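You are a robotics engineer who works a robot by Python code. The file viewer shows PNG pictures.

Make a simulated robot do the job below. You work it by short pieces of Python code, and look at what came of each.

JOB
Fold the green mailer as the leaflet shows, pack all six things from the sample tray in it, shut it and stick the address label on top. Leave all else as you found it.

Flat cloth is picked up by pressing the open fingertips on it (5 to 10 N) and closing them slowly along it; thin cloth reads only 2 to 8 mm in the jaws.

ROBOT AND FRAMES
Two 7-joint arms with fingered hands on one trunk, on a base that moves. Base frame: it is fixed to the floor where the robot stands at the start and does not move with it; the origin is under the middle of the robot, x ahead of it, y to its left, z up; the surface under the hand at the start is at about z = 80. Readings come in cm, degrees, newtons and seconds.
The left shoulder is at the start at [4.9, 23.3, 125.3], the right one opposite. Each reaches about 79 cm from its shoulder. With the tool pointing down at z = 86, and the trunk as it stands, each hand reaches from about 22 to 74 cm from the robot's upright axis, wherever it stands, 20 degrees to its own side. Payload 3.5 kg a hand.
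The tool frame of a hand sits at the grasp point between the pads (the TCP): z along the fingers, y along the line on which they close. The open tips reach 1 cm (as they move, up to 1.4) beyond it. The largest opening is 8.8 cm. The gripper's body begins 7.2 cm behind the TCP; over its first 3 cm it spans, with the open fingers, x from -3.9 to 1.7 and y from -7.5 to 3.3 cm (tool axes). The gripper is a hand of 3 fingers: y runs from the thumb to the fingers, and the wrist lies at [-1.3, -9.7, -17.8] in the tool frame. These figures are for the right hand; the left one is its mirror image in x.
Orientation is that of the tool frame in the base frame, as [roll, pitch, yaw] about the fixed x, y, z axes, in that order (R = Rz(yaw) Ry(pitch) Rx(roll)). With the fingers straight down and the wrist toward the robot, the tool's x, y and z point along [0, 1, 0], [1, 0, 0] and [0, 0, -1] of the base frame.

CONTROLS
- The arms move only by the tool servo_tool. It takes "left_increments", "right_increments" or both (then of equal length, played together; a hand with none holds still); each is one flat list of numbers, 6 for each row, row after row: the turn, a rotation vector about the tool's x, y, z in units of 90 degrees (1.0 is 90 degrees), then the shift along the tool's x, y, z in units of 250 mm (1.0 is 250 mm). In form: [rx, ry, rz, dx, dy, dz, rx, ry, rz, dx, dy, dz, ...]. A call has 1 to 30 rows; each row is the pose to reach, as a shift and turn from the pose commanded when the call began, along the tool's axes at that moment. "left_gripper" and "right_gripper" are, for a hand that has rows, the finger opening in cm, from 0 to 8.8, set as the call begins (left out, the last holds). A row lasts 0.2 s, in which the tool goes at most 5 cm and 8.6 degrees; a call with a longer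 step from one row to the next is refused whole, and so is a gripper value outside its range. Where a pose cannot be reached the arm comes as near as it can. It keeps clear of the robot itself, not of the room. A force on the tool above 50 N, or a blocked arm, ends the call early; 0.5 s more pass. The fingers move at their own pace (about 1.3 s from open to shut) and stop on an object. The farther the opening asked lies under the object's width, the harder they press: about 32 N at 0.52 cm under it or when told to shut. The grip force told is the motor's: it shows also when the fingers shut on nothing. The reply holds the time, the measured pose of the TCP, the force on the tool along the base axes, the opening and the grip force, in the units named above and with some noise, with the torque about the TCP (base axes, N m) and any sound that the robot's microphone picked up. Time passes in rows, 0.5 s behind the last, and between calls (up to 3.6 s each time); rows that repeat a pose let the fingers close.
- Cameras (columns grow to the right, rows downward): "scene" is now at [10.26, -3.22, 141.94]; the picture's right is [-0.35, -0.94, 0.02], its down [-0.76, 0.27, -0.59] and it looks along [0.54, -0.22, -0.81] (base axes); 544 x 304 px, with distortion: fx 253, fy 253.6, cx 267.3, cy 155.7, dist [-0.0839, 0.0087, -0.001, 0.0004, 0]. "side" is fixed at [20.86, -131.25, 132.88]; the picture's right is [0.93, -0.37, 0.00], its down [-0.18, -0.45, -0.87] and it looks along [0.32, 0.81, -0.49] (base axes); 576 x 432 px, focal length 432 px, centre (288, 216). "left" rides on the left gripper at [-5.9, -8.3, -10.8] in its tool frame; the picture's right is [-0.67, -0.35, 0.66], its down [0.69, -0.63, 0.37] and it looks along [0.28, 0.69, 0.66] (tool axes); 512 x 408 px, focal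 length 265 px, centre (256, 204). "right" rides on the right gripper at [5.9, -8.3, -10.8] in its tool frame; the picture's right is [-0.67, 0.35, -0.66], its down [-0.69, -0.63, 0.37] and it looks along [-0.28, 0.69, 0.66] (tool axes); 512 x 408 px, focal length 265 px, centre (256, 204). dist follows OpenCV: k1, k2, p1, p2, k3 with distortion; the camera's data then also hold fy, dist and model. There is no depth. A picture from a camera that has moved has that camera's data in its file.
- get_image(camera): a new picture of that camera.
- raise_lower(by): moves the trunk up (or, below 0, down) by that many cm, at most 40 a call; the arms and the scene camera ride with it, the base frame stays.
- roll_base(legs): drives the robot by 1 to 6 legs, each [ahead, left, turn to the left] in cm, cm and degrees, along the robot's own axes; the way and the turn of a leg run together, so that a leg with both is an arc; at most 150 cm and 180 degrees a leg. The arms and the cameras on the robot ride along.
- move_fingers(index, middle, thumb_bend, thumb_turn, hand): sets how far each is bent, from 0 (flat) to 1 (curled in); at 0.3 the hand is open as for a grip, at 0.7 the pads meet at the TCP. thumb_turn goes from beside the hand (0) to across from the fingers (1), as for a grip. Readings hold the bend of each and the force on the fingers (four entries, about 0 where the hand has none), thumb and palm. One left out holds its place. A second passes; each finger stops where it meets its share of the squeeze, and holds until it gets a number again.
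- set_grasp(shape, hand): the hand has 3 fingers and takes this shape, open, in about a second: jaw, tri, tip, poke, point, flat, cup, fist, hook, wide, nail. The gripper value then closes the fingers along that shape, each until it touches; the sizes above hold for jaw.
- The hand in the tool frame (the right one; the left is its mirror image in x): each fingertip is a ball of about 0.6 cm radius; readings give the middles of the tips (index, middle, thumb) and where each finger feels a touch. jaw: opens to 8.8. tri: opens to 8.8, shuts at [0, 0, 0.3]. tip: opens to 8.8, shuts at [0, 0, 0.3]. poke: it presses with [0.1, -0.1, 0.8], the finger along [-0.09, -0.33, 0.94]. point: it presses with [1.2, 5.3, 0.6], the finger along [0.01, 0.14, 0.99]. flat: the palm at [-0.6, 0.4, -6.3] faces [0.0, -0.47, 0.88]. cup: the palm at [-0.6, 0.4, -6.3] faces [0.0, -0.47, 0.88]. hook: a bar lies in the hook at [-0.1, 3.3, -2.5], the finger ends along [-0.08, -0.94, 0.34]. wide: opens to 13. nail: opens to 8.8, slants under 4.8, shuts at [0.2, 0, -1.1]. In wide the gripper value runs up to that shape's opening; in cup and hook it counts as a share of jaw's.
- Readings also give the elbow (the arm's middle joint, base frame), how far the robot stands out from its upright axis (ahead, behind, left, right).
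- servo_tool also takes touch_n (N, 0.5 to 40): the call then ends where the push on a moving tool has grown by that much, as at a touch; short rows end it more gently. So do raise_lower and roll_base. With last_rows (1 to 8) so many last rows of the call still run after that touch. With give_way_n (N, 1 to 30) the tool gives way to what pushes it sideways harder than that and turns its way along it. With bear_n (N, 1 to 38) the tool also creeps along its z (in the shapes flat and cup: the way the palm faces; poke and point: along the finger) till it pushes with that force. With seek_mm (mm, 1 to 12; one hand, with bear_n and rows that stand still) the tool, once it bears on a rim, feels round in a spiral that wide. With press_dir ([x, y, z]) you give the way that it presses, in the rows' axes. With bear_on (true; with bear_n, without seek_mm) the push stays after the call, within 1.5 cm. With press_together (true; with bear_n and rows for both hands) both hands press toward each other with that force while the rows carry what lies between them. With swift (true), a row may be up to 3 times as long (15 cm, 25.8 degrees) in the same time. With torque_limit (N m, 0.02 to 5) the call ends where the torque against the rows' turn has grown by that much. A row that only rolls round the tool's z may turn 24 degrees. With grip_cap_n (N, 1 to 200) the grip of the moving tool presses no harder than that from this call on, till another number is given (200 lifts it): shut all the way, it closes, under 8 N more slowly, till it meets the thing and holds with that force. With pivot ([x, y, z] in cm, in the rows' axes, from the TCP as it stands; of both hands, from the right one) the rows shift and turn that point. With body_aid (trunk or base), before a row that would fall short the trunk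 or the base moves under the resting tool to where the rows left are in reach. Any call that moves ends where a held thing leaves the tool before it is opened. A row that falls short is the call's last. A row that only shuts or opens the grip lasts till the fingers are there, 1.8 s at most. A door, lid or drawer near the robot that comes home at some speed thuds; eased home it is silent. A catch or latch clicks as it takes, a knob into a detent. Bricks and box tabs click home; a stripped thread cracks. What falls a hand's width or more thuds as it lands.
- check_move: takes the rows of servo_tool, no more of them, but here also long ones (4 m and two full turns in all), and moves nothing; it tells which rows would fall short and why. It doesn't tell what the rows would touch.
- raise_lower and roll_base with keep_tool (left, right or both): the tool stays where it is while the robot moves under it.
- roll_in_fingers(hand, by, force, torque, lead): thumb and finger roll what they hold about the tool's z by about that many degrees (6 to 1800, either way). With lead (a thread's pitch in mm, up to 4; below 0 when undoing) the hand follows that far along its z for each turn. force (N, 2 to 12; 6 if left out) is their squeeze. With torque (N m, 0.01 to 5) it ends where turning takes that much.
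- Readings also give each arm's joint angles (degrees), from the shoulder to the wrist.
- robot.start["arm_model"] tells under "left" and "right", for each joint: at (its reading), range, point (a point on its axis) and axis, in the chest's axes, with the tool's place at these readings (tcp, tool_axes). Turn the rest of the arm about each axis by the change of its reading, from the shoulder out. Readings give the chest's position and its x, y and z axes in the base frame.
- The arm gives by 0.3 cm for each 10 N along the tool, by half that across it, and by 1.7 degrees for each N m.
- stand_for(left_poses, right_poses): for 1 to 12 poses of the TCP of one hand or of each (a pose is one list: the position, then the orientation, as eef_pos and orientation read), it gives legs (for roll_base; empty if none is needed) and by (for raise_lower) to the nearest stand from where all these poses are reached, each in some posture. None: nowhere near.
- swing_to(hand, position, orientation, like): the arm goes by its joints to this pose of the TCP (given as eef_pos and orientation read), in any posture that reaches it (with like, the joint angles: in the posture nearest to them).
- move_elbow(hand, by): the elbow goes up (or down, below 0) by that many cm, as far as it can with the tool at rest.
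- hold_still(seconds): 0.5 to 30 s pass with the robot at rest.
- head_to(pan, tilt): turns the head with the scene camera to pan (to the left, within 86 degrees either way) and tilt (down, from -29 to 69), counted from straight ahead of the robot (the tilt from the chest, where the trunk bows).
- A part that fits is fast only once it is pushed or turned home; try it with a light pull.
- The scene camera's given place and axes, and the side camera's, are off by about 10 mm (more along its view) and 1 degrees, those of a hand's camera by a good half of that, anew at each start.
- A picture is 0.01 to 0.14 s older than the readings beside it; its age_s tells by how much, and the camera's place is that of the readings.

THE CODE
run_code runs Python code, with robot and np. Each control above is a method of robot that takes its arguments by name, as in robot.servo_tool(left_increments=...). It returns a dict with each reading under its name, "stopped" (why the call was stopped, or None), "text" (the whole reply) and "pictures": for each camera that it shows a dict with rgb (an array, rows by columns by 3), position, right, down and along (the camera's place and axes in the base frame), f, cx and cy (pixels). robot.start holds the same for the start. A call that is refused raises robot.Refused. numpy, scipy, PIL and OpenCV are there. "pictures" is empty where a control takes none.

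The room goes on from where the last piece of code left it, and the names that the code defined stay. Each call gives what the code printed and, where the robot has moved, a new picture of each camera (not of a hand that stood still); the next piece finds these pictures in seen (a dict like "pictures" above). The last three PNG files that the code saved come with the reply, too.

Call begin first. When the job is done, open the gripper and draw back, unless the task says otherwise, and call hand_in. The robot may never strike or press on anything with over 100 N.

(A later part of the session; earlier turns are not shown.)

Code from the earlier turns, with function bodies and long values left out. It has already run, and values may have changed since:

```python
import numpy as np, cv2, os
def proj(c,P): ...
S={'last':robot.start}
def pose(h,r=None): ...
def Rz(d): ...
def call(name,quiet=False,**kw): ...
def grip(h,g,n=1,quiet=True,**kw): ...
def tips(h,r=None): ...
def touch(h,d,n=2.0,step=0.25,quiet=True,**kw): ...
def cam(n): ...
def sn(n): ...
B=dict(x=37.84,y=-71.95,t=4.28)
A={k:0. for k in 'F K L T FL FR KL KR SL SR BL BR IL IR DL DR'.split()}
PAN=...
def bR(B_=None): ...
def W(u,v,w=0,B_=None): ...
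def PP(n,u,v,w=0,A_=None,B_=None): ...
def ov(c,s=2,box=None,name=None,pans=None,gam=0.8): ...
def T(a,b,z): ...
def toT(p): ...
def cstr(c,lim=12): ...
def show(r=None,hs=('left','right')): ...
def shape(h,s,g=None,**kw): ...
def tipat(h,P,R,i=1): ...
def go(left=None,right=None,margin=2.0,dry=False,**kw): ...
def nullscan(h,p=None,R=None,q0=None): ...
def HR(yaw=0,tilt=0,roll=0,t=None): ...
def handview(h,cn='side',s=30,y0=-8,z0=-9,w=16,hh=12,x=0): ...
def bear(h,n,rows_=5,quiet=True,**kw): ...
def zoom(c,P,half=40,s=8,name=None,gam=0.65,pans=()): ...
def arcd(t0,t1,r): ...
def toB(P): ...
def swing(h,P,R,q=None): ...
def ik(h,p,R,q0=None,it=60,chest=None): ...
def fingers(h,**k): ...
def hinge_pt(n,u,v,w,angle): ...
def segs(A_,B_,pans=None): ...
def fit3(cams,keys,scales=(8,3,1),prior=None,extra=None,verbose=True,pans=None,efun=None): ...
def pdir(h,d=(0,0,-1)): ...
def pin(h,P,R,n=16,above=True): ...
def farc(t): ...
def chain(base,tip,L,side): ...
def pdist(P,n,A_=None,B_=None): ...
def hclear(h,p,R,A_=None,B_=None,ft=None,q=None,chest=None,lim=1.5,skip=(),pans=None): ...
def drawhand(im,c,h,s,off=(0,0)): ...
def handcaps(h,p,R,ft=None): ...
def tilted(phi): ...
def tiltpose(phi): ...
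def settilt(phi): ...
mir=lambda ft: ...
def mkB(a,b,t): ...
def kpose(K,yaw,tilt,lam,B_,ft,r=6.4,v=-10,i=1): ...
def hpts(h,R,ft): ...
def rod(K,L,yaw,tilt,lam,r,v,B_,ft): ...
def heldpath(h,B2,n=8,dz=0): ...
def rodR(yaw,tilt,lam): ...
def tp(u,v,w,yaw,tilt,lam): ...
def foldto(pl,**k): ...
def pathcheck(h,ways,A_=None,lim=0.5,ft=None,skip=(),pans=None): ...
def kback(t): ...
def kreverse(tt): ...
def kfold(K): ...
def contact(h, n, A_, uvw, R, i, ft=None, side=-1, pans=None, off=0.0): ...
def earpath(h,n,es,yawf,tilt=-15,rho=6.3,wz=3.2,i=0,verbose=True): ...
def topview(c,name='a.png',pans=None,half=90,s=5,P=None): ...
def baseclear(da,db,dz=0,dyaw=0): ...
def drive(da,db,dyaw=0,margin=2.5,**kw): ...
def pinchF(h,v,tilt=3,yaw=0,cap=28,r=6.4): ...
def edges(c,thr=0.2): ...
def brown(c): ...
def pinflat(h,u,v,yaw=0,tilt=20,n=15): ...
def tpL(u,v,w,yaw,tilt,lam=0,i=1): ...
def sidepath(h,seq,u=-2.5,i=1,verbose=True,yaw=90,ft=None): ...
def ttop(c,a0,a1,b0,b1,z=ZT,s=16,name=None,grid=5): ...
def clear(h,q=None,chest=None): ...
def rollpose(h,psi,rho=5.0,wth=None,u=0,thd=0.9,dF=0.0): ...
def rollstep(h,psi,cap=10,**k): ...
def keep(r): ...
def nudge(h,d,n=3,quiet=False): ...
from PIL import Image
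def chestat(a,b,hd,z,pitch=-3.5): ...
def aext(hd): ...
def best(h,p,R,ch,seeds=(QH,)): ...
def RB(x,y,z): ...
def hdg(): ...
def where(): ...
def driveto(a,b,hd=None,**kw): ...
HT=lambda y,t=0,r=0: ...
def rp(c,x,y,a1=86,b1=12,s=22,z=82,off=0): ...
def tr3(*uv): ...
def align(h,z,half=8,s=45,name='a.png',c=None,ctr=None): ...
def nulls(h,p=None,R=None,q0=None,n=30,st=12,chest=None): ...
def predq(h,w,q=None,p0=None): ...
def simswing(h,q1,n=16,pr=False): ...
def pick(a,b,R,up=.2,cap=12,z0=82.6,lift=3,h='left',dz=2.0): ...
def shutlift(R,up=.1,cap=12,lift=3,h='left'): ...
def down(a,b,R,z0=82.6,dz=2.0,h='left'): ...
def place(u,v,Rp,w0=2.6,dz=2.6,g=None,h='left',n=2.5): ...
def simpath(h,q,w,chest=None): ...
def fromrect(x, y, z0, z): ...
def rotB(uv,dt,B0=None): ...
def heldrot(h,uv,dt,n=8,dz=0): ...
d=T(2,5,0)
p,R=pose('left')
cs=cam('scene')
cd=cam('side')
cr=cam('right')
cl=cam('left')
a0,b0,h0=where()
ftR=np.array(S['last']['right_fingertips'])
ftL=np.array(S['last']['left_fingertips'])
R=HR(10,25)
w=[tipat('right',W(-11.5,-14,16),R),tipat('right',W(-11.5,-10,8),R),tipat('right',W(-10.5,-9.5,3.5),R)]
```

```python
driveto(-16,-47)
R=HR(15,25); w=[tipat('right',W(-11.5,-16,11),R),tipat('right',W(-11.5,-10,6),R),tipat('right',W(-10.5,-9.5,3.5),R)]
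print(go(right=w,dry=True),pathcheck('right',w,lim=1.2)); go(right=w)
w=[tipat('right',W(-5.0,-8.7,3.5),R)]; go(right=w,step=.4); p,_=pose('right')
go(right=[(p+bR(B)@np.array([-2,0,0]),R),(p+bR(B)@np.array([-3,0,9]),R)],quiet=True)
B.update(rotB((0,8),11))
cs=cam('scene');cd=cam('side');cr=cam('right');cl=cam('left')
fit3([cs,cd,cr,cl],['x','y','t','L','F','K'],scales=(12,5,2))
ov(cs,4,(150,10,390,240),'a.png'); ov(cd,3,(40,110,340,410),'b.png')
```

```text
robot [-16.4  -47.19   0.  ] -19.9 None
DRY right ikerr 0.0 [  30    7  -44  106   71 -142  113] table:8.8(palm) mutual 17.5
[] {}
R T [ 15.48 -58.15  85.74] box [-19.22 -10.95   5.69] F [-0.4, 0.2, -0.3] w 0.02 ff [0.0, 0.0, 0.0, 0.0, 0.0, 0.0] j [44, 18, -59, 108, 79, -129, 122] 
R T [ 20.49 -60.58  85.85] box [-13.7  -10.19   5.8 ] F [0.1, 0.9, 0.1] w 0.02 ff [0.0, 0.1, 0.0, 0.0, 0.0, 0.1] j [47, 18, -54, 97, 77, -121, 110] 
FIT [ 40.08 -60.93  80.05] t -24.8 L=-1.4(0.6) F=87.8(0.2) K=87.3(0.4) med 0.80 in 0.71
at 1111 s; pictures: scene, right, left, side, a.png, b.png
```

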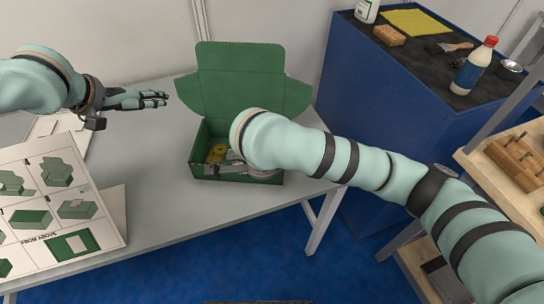

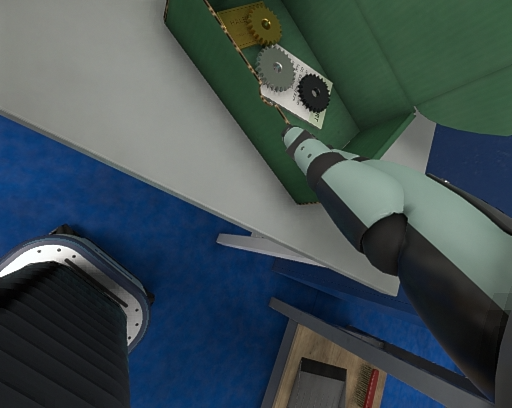

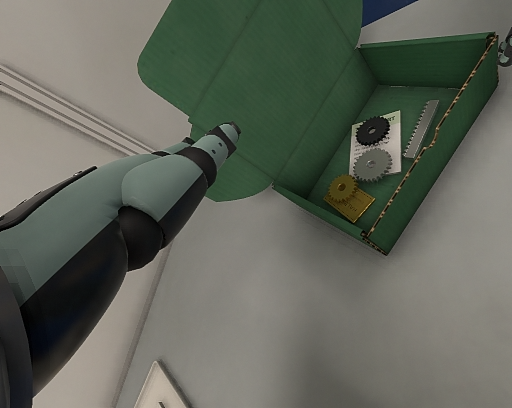

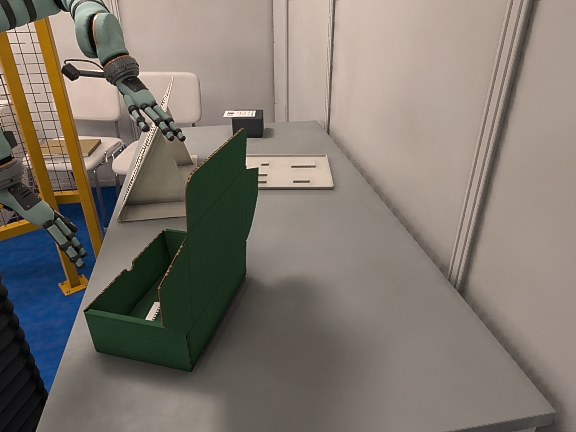

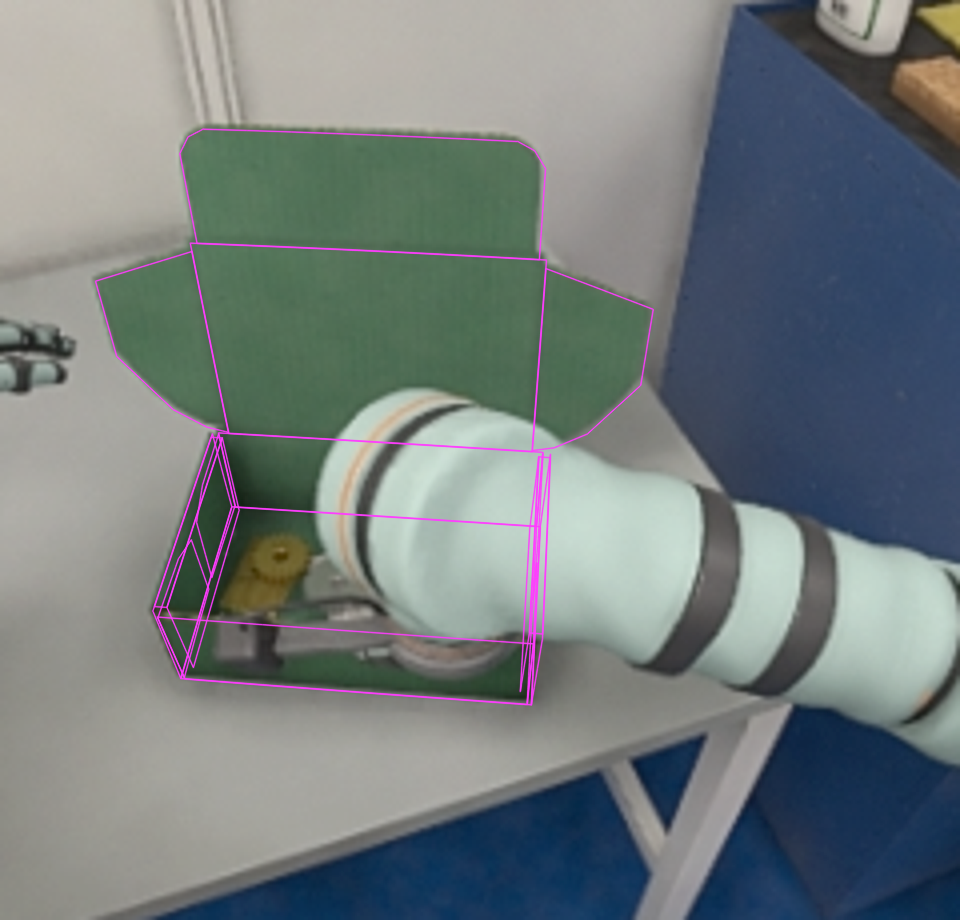

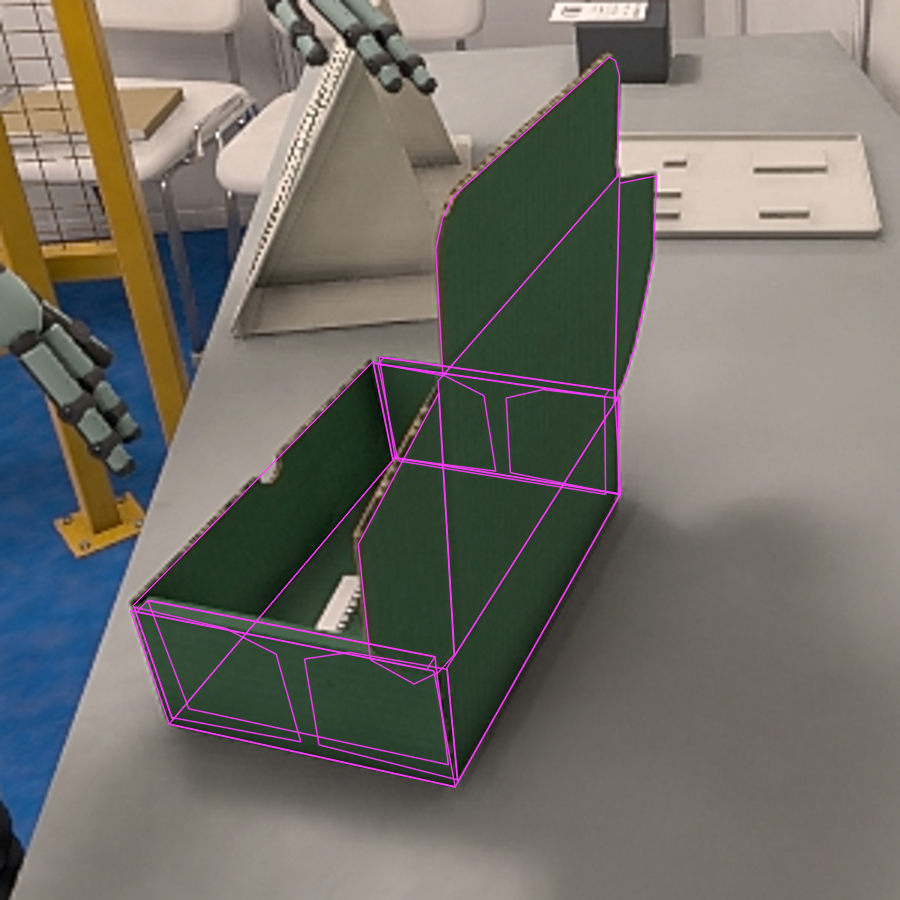

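```python
def flappath(h,n,ths,L0=None,r=6.0,d=4.8,yaw=95,tilt=18,i=1,gain=1,q=None,chest=None,verbose=True,off=0):
    s=1 if n=='DL' else -1; L0=A['L'] if L0 is None else L0; out=[]
    for th in ths:
        lam=gain*np.degrees(min(max(th,0)/35,1)*.15*(r/d)*np.cos(np.radians(th))/.36)
        A_=dict(A);A_[n]=th;A_['L']=L0+lam; R=HR(-s*(yaw(th) if callable(yaw) else yaw),tilt)
        p,R,info=contact(h,n,A_,(16.2+r,s*(11.45+d)),R,i,off=off); out.append((p,R))
        if verbose:
            q,er=ik(h,p,R,q,chest=chest);print(th,round(A_['L']),*info,toB(p+R@np.array(S['last'][h+'_fingertips'][1])).round(1),q.astype(int),'%.1f'%er,cstr(clear(h,q,chest),6),{k:v for k,v in hclear(h,p,R,A_,q=q,lim=0.8,chest=chest).items() if not k.startswith(n+'/')})
    return out
ch=chestat(-3.5,-42,-33,121.8)
for yw in (95,105):
    flappath('left','DL',[0,15,35,60,90,110,130],chest=ch,yaw=lambda t:yw-t*.3)
R=HR(35,25); p,_=tipat('right',W(-.3,-3.2,1.4),R); q,e=ik('right',p,R,chest=ch); print(q.astype(int),e,hclear('right',p,R,dict(A,L=25),q=q,chest=ch,lim=2))
print(baseclear(-3.5+16.4,5,0,-13))
```

```text
0 -1 idx0 [26.2 17.8] [12.  16.2 13.7] [ 76  60 -83  62 140 -82 -53] 0.0  {}
15 11 idx2 [23.2 17.4] [ 8.8 16.7 14. ] [ 75  69 -84  78 136 -74 -45] 0.0  {}
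35 23 idx2 [23.6 17.5] [ 5.4 16.4 13.1] [ 74  76 -87  92 128 -65 -35] 0.0  {}
60 13 idx2 [23.3 17.9] [ 4.2 15.2 13.2] [ 76  79 -89 101 121 -59 -22] 0.0  {}
90 -1 idx1 [24.4 18.4] [ 4.3 12.5 14.3] [ 80  78 -92 107 113 -56  -3] 0.0  {}
110 -12 mid2 [22.2 16.3] [ 5.5 10.5 14.9] [ 83  75 -93 108 109 -56   8] 0.0  {}
130 -21 mid2 [22.2 16.3] [ 7.2  9.  15.1] [ 85  71 -94 106 106 -56  18] 0.0  {}
0 -1 idx1 [24.4 17.3] [11.8 16.2 13.7] [ 76  55 -81  53 144 -89 -63] 0.0  {}
15 11 idx2 [23.2 17.6] [ 8.6 16.6 14. ] [ 75  65 -83  71 139 -81 -55] 0.0  {}
35 23 idx2 [23.5 17.8] [ 5.2 16.3 13. ] [ 74  73 -85  86 133 -71 -46] 0.0  {}
60 13 idx2 [23.3 18.1] [ 4.  14.9 13.1] [ 75  76 -87  95 127 -64 -34] 0.0  {}
90 -1 mid2 [22.2 16.2] [ 4.3 12.2 14.3] [ 78  76 -89 101 120 -60 -17] 0.0  {}
110 -12 mid2 [22.2 16.3] [ 5.5 10.5 14.9] [ 81  74 -90 102 117 -59  -7] 0.0  {}
130 -21 mid2 [22.2 16.3] [ 7.2  9.  15.1] [ 83  71 -91 101 114 -58   1] 0.0  {}
[  43   15  -50   92   72 -109   55] 0.046851957540624 {'base/idx2': 1.3, 'base/mid2': 0.6, 'F/th1': 1.4, 'F/th0': 1.0, 'table/mid2': 0.9}
{}
at 1111 s; pictures: none, as the robot has not moved
```

```python
p,R=pose('right'); go(right=(p+[0,0,4]+bR(B)@np.array([-1,-2,0]),R),quiet=True)
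print(toT(tips('left')),toT(tips('right')),toB(tips('left')))
# will the hands clear the box while driving?
def drivecheck(a,b,hd):
    a0,b0,h0=where(); out={}
    xy=np.array(S['last']['robot x, y, heading']); o=np.r_[xy[:2],0]
    for f,g in ((.5,0),(1,0),(1,.5),(1,1)):
        for h in('left','right'):
            p,R=pose(h); Rr=Rz((hd-h0)*g); p2=o+Rr@(p-o)+T(a-a0,b-b0,0)*f
            for k,v in hclear(h,p2,Rr@R,lim=3).items(): out[h+k]=min(v,out.get(h+k,9))
    return out
print(drivecheck(-16,-42,-33),drivecheck(-3.5,-42,-33))
```

```text
[[ 41.26 -46.43 107.16]
 [ 43.19 -45.61 106.68]
 [ 37.16 -45.9  108.98]] [[ 24.56 -61.93  97.3 ]
 [ 24.48 -63.89  96.61]
 [ 23.19 -58.92 100.53]] [[-5.01 13.66 27.11]
 [-3.6  15.21 26.63]
 [-8.95 12.42 28.93]]
{} {'leftL/idx2': 2.8, 'leftL/mid2': 2.4, 'leftT/idx2': 0.5, 'leftT/mid1': 1.1, 'leftT/idx0': 2.4, 'leftT/mid2': 0.8, 'leftT/mid0': 2.4, 'leftT/idx1': 1.0}
at 1111 s; pictures: scene, right, side
```

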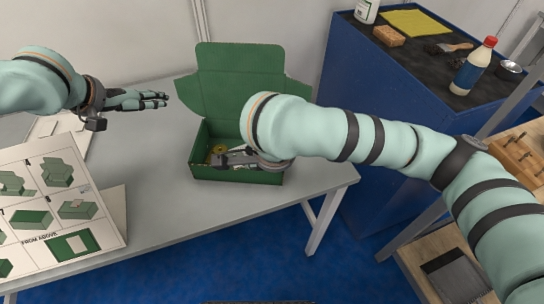

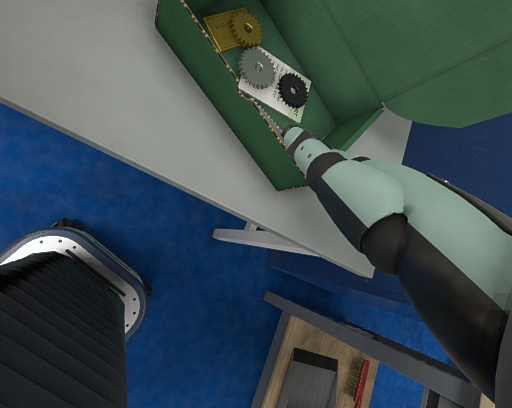

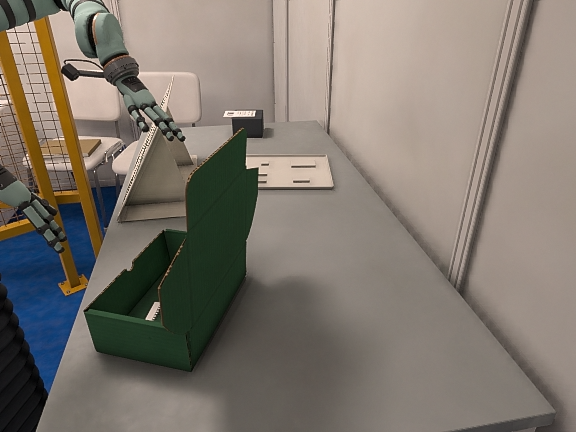

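```python
R=HR(-45,10); w=[tipat('left',W(-4,27,27),R)]; print(go(left=w,dry=True)); go(left=w,quiet=True)
print(drivecheck(-16,-42,-33),drivecheck(-3.5,-42,-33))
driveto(-16,-42,-33); driveto(-4,-42); call('head_to',quiet=True,pan=12,tilt=52); show()
cs=cam('scene');cd=cam('side');cr=cam('right');cl=cam('left')
fit3([cs,cd,cr,cl],['x','y','t','L'],scales=(4,2))
R=HR(35,30); print(go(right=[tipat('right',W(-.3,-3.2,10),R),tipat('right',W(-.3,-3.2,1.6),R)],dry=True),pathcheck('right',[tipat('right',W(-.3,-3.2,10),R),tipat('right',W(-.3,-3.2,1.6),R)],lim=1.2))
YF=lambda t:100-t*.3
w=flappath('left','DL',[0],yaw=YF,off=.8); p,R=w[0]; dv=bR(B)@np.array([0,1,0.])
w=[(p+dv*7+[0,0,5],R),(p,R)]; print(go(left=w,dry=True),pathcheck('left',w,lim=1.2))
```

```text
DRY left ikerr 0.0 [ 85  88 -85  86 140 -70 -20] leaflet:7.9(palm) mutual 16.6
[]
{} {}
robot [-16.   -42.24   0.  ] -32.9 None
robot [ -4.21 -41.75   0.  ] -32.9 None
L T [ 59.02 -35.31 106.96] box [ 6.45 31.2  26.91] F [0.5, -0.3, -0.3] w 8.04 ff [0.0, 0.0, 0.1, 0.1, 0.0, 0.1] j [83, 89, -82, 88, 139, -70, -20] 
R T [ 24.69 -61.84  98.75] box [-13.59  -7.29  18.7 ] F [0.7, 0.1, 0.1] w 0.02 ff [0.0, 0.0, 0.1, 0.0, 0.0, 0.0] j [66, 29, -58, 116, 111, -135, 139] 
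FIT [ 40.15 -60.97  80.05] t -24.7 L=-1.1(0.1) med 0.81 in 0.72
DRY right ikerr 0.0 [  44   10  -43   86   75 -120   55] table:7.1(palm) mutual 27.2
[] {'base/mid2': (0.8, '14/14')}
0 -1 idx1 [24.4 17.2] [11.  16.2 13.8] [ 77  58 -81  58 142 -86 -57] 0.0  {}
DRY left ikerr 0.0 [ 77  58 -82  58 142 -86 -57] leaflet:9.6(upper) mutual 25.0
[] {'DL/idx1': (-0.9, '13/14'), 'DL/idx2': (-0.7, '13/14'), 'DL/mid1': (1.0, '12/14'), 'DL/idx0': (-0.8, '14/14'), 'DL/mid2': (1.1, '12/14'), 'DL/mid0': (1.1, '13/14'), 'DL/palm': (1.2, '14/14')}
at 1118 s; pictures: scene, right, left, side
```

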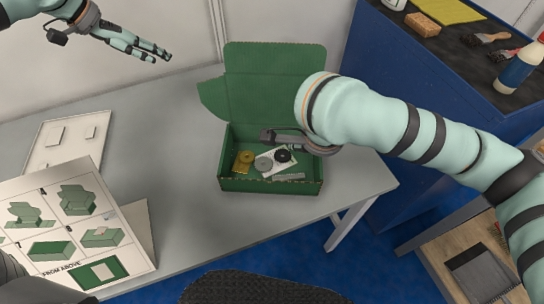

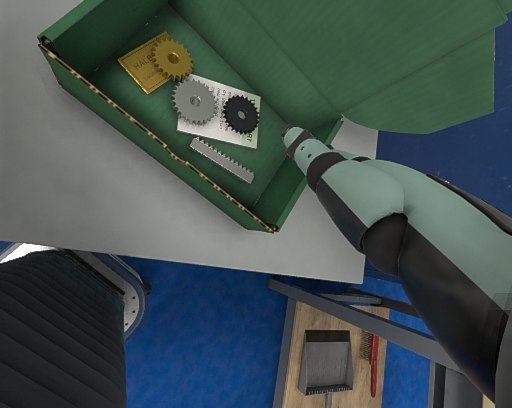

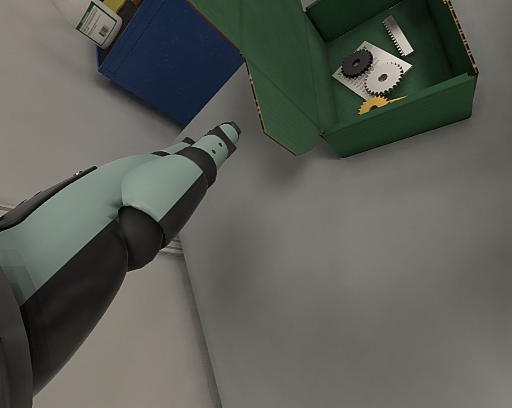

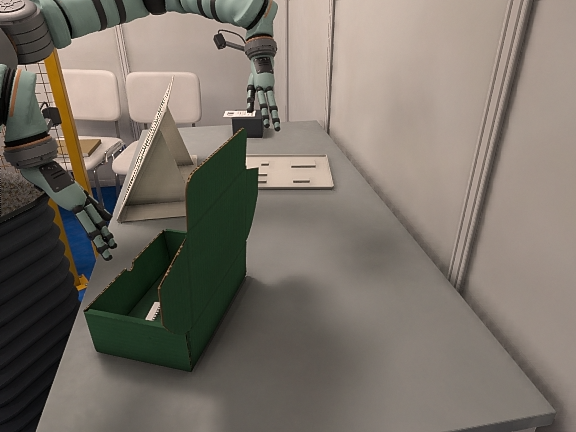

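```python
R=HR(35,30); go(right=[tipat('right',W(-.3,-3.2,10),R),tipat('right',W(-.3,-3.2,2.2),R)],quiet=True); touch('right',[0,0,-2],6,step=.2)
bear('right',14,12,quiet=False,bear_on=True,press_dir=pdir('right')); print(toB(tips('right')),S['last'].get('right_touch'))
w=flappath('left','DL',[0],yaw=YF,off=-.9,verbose=False); p,R=w[0]
w=[(p+dv*7+[0,0,5],R),(p,R)]; print(pathcheck('left',w,lim=.6)); go(left=w)
w=flappath('left','DL',[5,15,25,35,48,60],yaw=YF,verbose=False); r=go(left=w,step=.6,dstep=3,hold=3); print(r.get('left_touch'),r['right_finger forces'])
A0=dict(A); A.update(DL=60,L=12)
cs=cam('scene');cd=cam('side');cr=cam('right');cl=cam('left')
fit3([cs,cd,cr,cl],['x','y','t','L','DL'],scales=(12,5,2))
ov(cs,4,(160,10,400,240),'a.png'); ov(cd,3,(40,110,340,410),'b.png')
```

```text
R T [ 30.08 -64.28  83.8 ] box [-7.76 -7.22  3.75] F [-3.39, -0.12, 11.96] w 0.02 ff [0.0, 12.5, 0.0, 0.0, 0.0, 0.0] j [45, 12, -48, 86, 74, -113, 54] table:6.7(palm)
[[-1.6  -1.78  1.79]
 [ 0.02 -2.95  1.1 ]
 [-4.7  -0.97  5.12]] [None, [-0.81, 9.38, -1.48], None]
{}
L T [ 63.   -43.68  94.89] box [13.54 25.25 14.84] F [-0.1, -0.3, 0.7] w 8.04 ff [0.1, 0.1, 0.0, 0.1, 0.0, 0.1] j [76, 53, -78, 47, 142, -91, -59] 
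L T [ 51.78 -40.3   94.45] box [ 1.94 23.63 14.4 ] F [1.59, 0.71, 0.55] w 0.0 ff [1.9, 0.0, 0.0, 0.0, 0.0, 0.0] j [71, 76, -80, 96, 123, -66, -27] 
[[-1.46, 8.66, -2.03], None, None] [0.1, 14.2, 0.0, 0.1, 0.0, 0.0]
FIT [ 39.89 -61.53  80.05] t -24.3 L=11.1(0.1) DL=62.8(0.3) med 1.97 in 0.39
at 1135 s; pictures: scene, right, left, side, a.png, b.png
```

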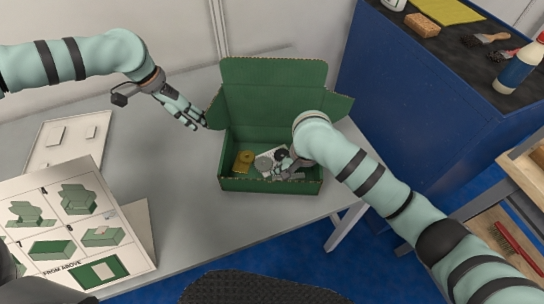

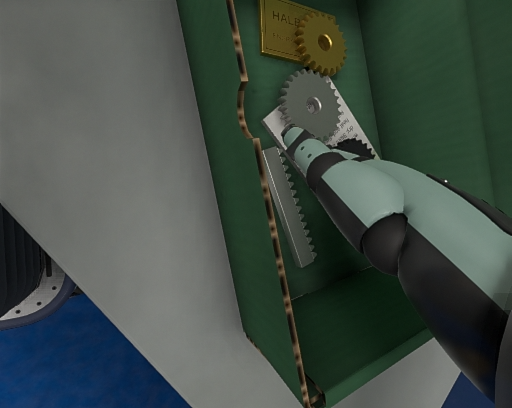

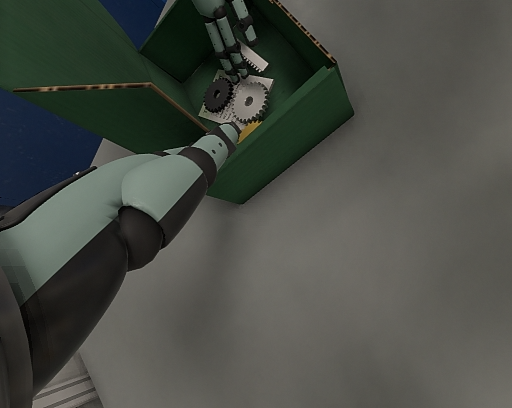

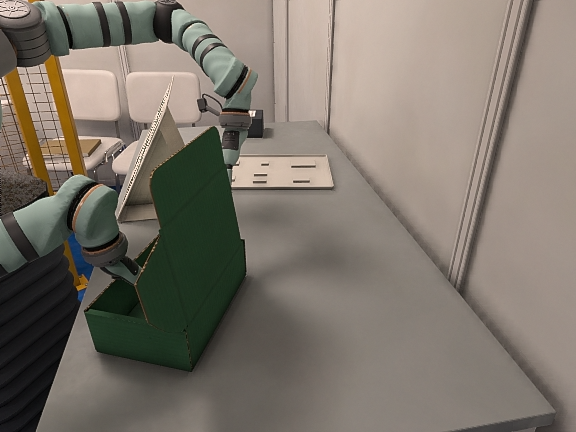

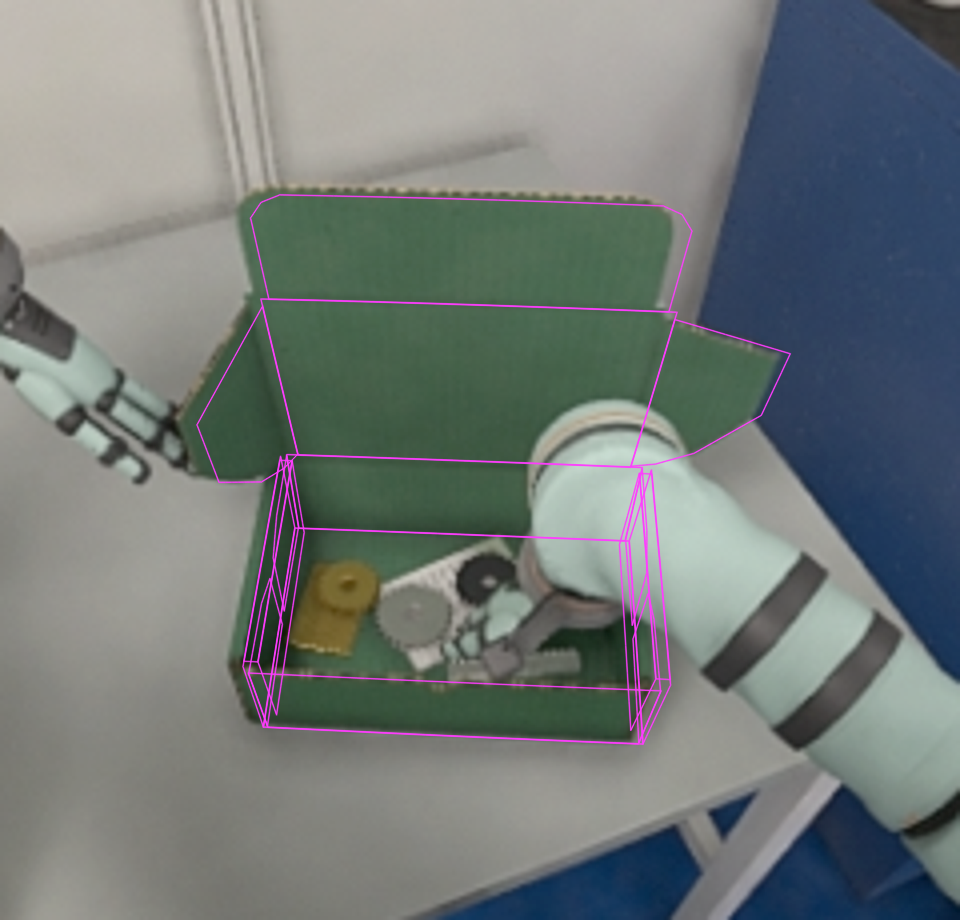

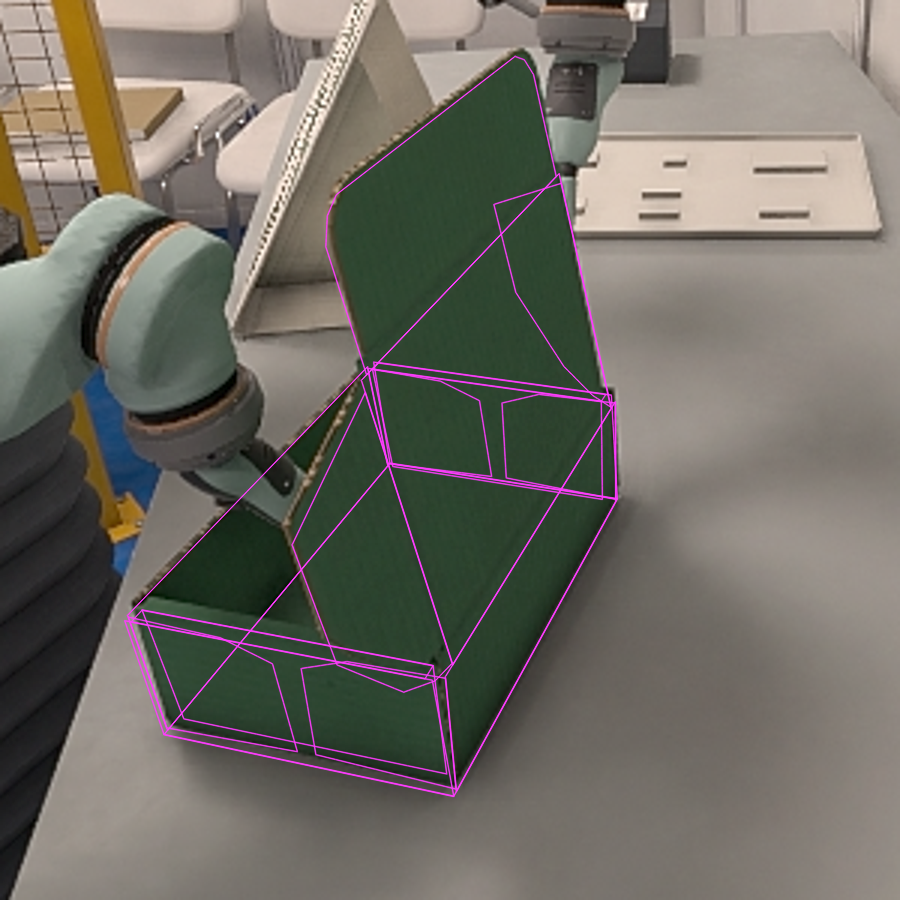

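```python
B.update(mkB(40.15,-60.97,-24.7)); A.update(L=-1,DL=0)
w=flappath('left','DL',[72,85,95,105,115,125],yaw=YF,verbose=False,gain=.8); r=go(left=w,step=.6,dstep=3,hold=3); print(r.get('left_touch'),r['right_finger forces'])
A.update(DL=125,L=-14)
cs=cam('scene');cd=cam('side');cl=cam('left')
fit3([cs,cd,cl],['L','DL'],scales=(10,4,2))
ov(cs,4,(160,10,400,240),'a.png'); ov(cd,3,(40,110,340,410),'b.png'); ov(cl,2,None,'c.png')
```

```text
L T [ 48.49 -46.01  96.18] box [ 1.32 17.07 16.13] F [1.12, 3.58, -0.42] w 0.0 ff [0.0, 3.4, 0.1, 0.0, 0.1, 0.0] j [80, 72, -86, 104, 111, -62, 9] 
[None, [1.32, 9.43, -1.53], None] [0.0, 13.7, 0.0, 0.0, 0.1, 0.0]
FIT [ 40.15 -60.97  80.05] t -24.7 L=-6.4(0.1) DL=140.9(1.0) med 1.19 in 0.56
at 1139 s; pictures: scene, left, side, a.png, b.png, c.png
```

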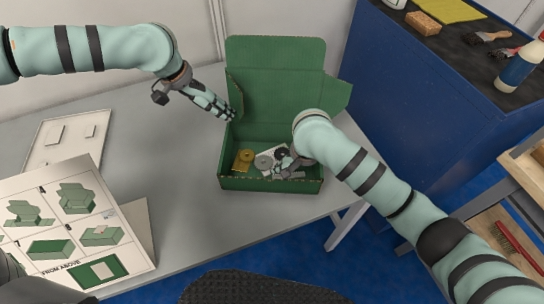

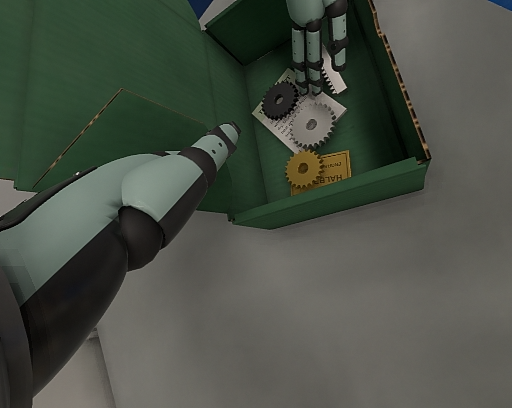

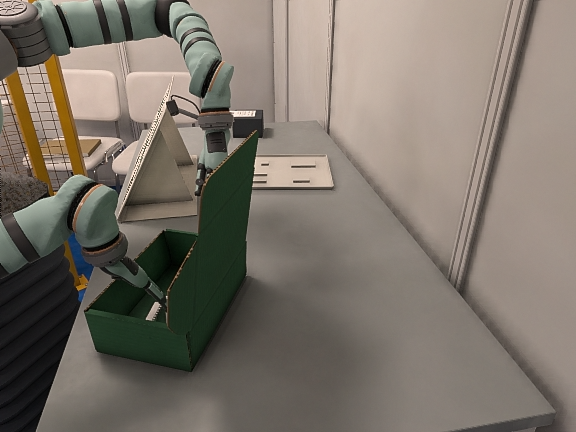

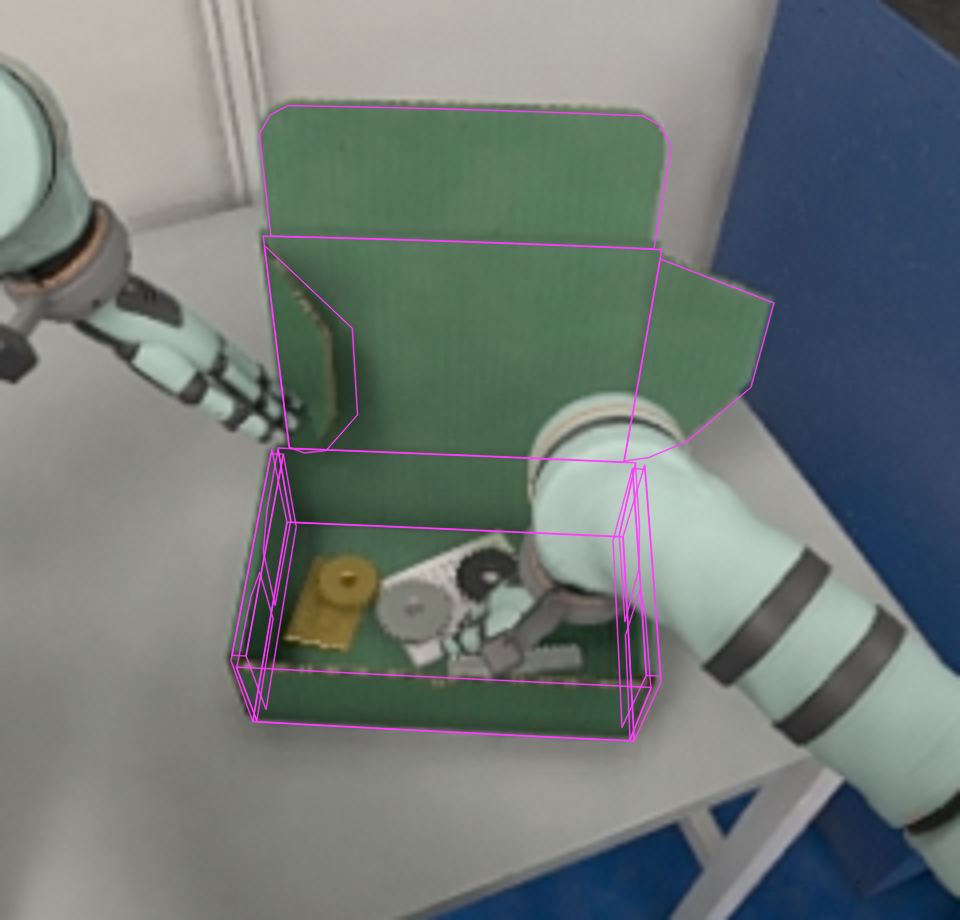

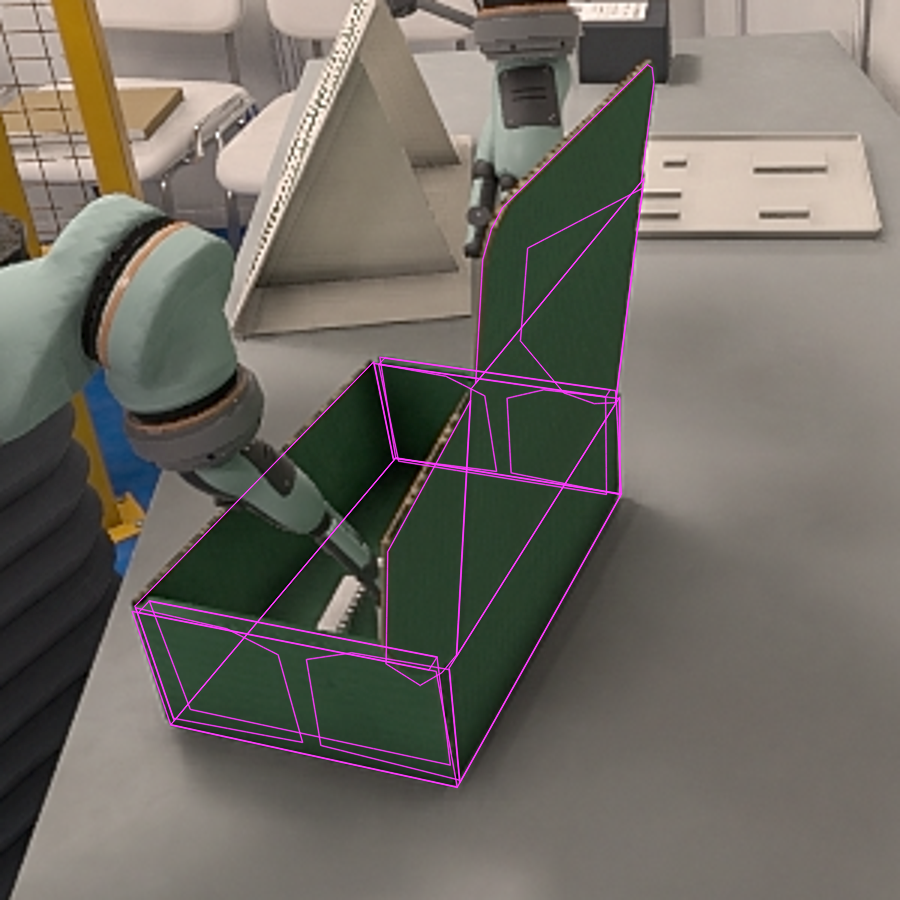

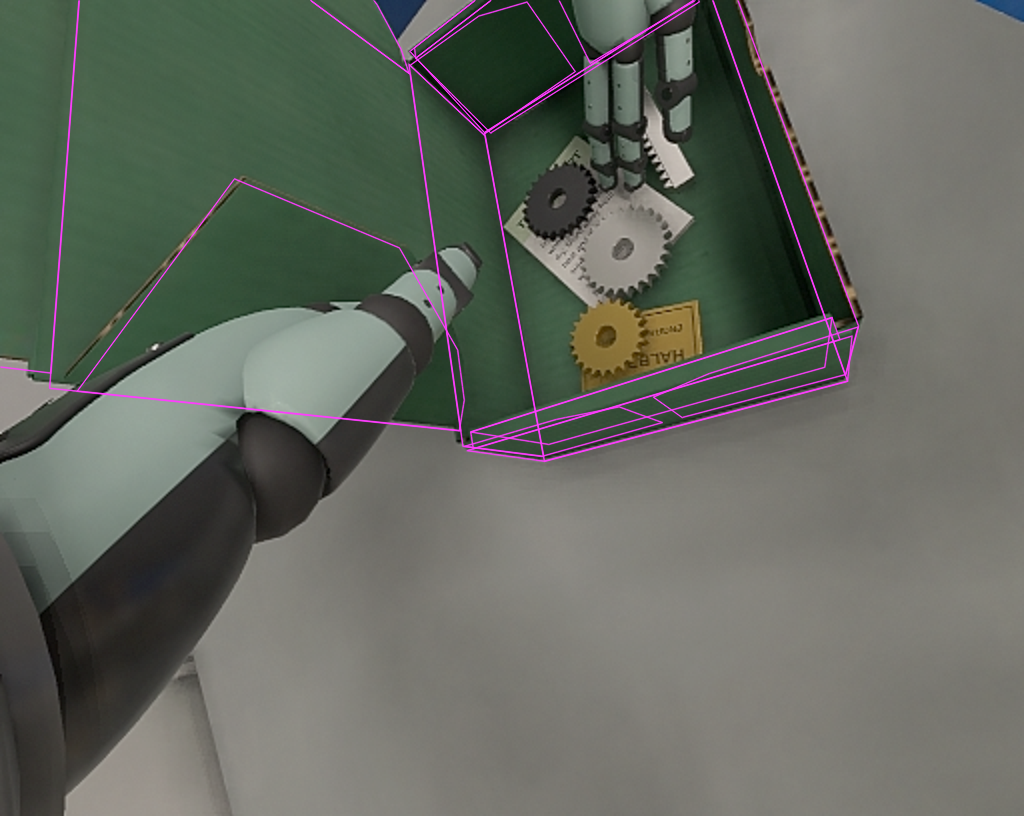

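```python
def fan(c,n,angs,P,half=45,s=9,name='a.png',edge=None):
    u=proj(c,np.array(P)[None])[0].astype(int); x0,y0=max(u[0]-half,0),max(u[1]-half,0)
    im=c['rgb'][y0:y0+2*half,x0:x0+2*half]; im=cv2.resize((255*(im/255.)**.7).astype(np.uint8),None,fx=s,fy=s,interpolation=cv2.INTER_CUBIC)
    cols=[(255,0,0),(255,255,0),(0,255,255),(255,0,255),(255,255,255)]
    for k,a in enumerate(angs):
        pl=PAN[n][3]; pts=np.array([hinge_pt(n,x,y,0,a) for x,y in pl]); px=(proj(c,pts)-[x0,y0]+.5)*s
        for q in px: cv2.circle(im,tuple(int(v) for v in q),3,cols[k],-1)
        cv2.putText(im,str(a),(5+60*k,20),0,.7,cols[k],2)
    if name: Image.fromarray(im).save(name)
    return im
p,R=pose('left'); go(left=(p+bR(B)@np.array([-.5,5,0]),R),step=.6,hold=5)
A.update(DL=90,L=-2); cs=cam('scene');cd=cam('side');cl=cam('left')
fit3([cd],['L'],scales=(6,2),pans=['L','T','DR','K','SR'])
Image.fromarray(np.hstack([fan(cs,'DL',[80,90,100],PP('DL',24,15),name=None),fan(cl,'DL',[80,90,100],PP('DL',24,15),half=135,s=3,name=None)[:810]])).save('a.png')
```

```text
L T [ 49.93 -41.44  96.31] box [ 0.72 21.83 16.26] F [0.11, 0.11, 0.05] w 0.0 ff [0.0, 0.1, 0.1, 0.0, 0.0, 0.0] j [77, 79, -85, 105, 114, -61, 0] 
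FIT [ 40.15 -60.97  80.05] t -24.7 L=-3.3(0.1) med 0.68 in 0.66
at 1142 s; pictures: scene, left, side, a.png
```

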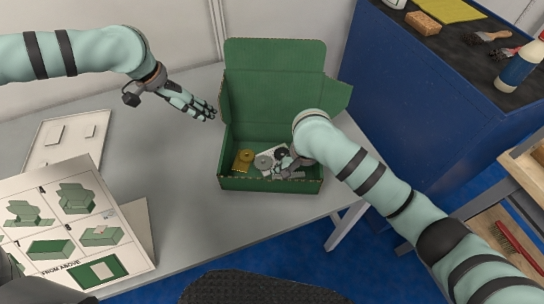

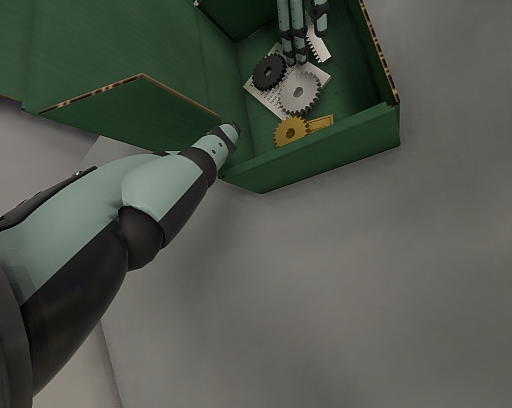

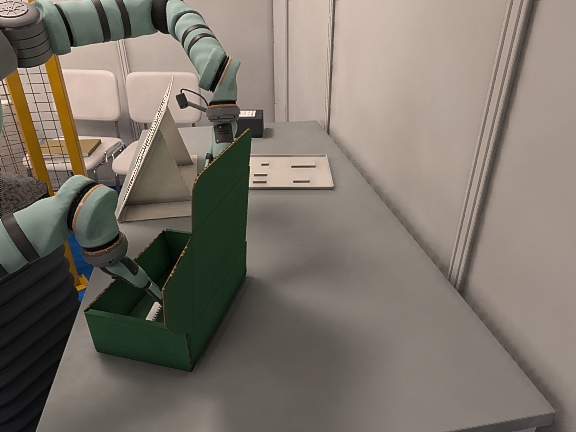

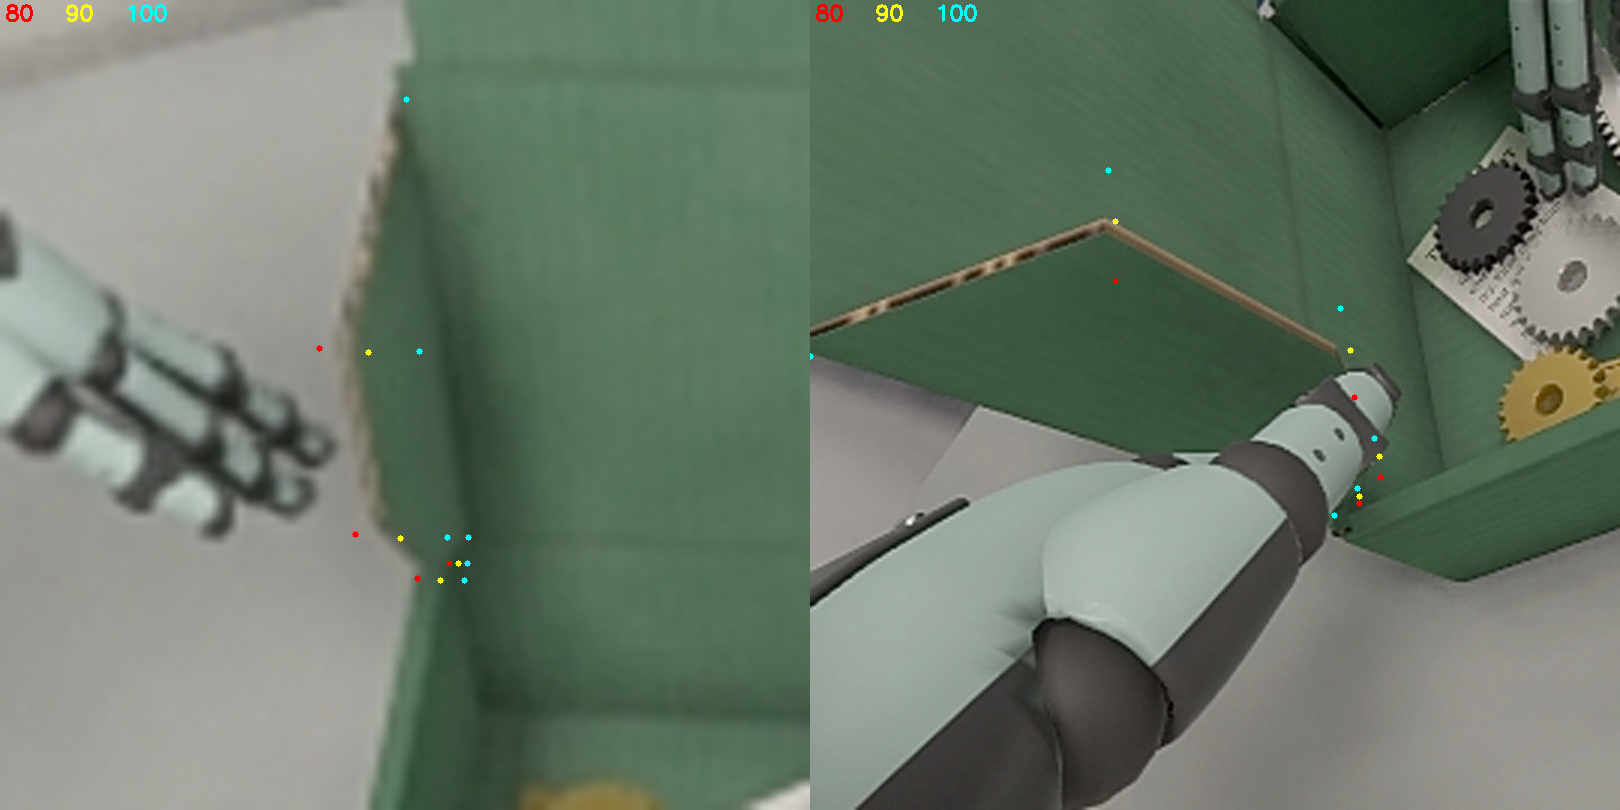

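```python
go(left=[(W(1.3,17.5,16.15),R),(W(1.5,16.25,16.15),R)],step=.5,hold=3)
go(left=(W(.7,22,16.2),R),step=.6,hold=5,quiet=True)
cs=cam('scene');cd=cam('side');cl=cam('left')
fit3([cd],['L'],scales=(6,2),pans=['L','T','DR','K','SR'])
Image.fromarray(np.hstack([fan(cs,'DL',[80,90,100],PP('DL',24,15),name=None),fan(cl,'DL',[80,90,100],PP('DL',24,15),half=135,s=3,name=None)[:810]])).save('a.png')
```

```text
L T [ 48.35 -46.66  96.15] box [ 1.47 16.43 16.1 ] F [0.77, 3.31, -0.33] w 0.0 ff [0.0, 3.1, 0.0, 0.1, 0.1, 0.0] j [80, 71, -85, 103, 110, -62, 10] 
FIT [ 40.15 -60.97  80.05] t -24.7 L=-4.9(0.1) med 0.72 in 0.68
at 1149 s; pictures: scene, side, a.png
```

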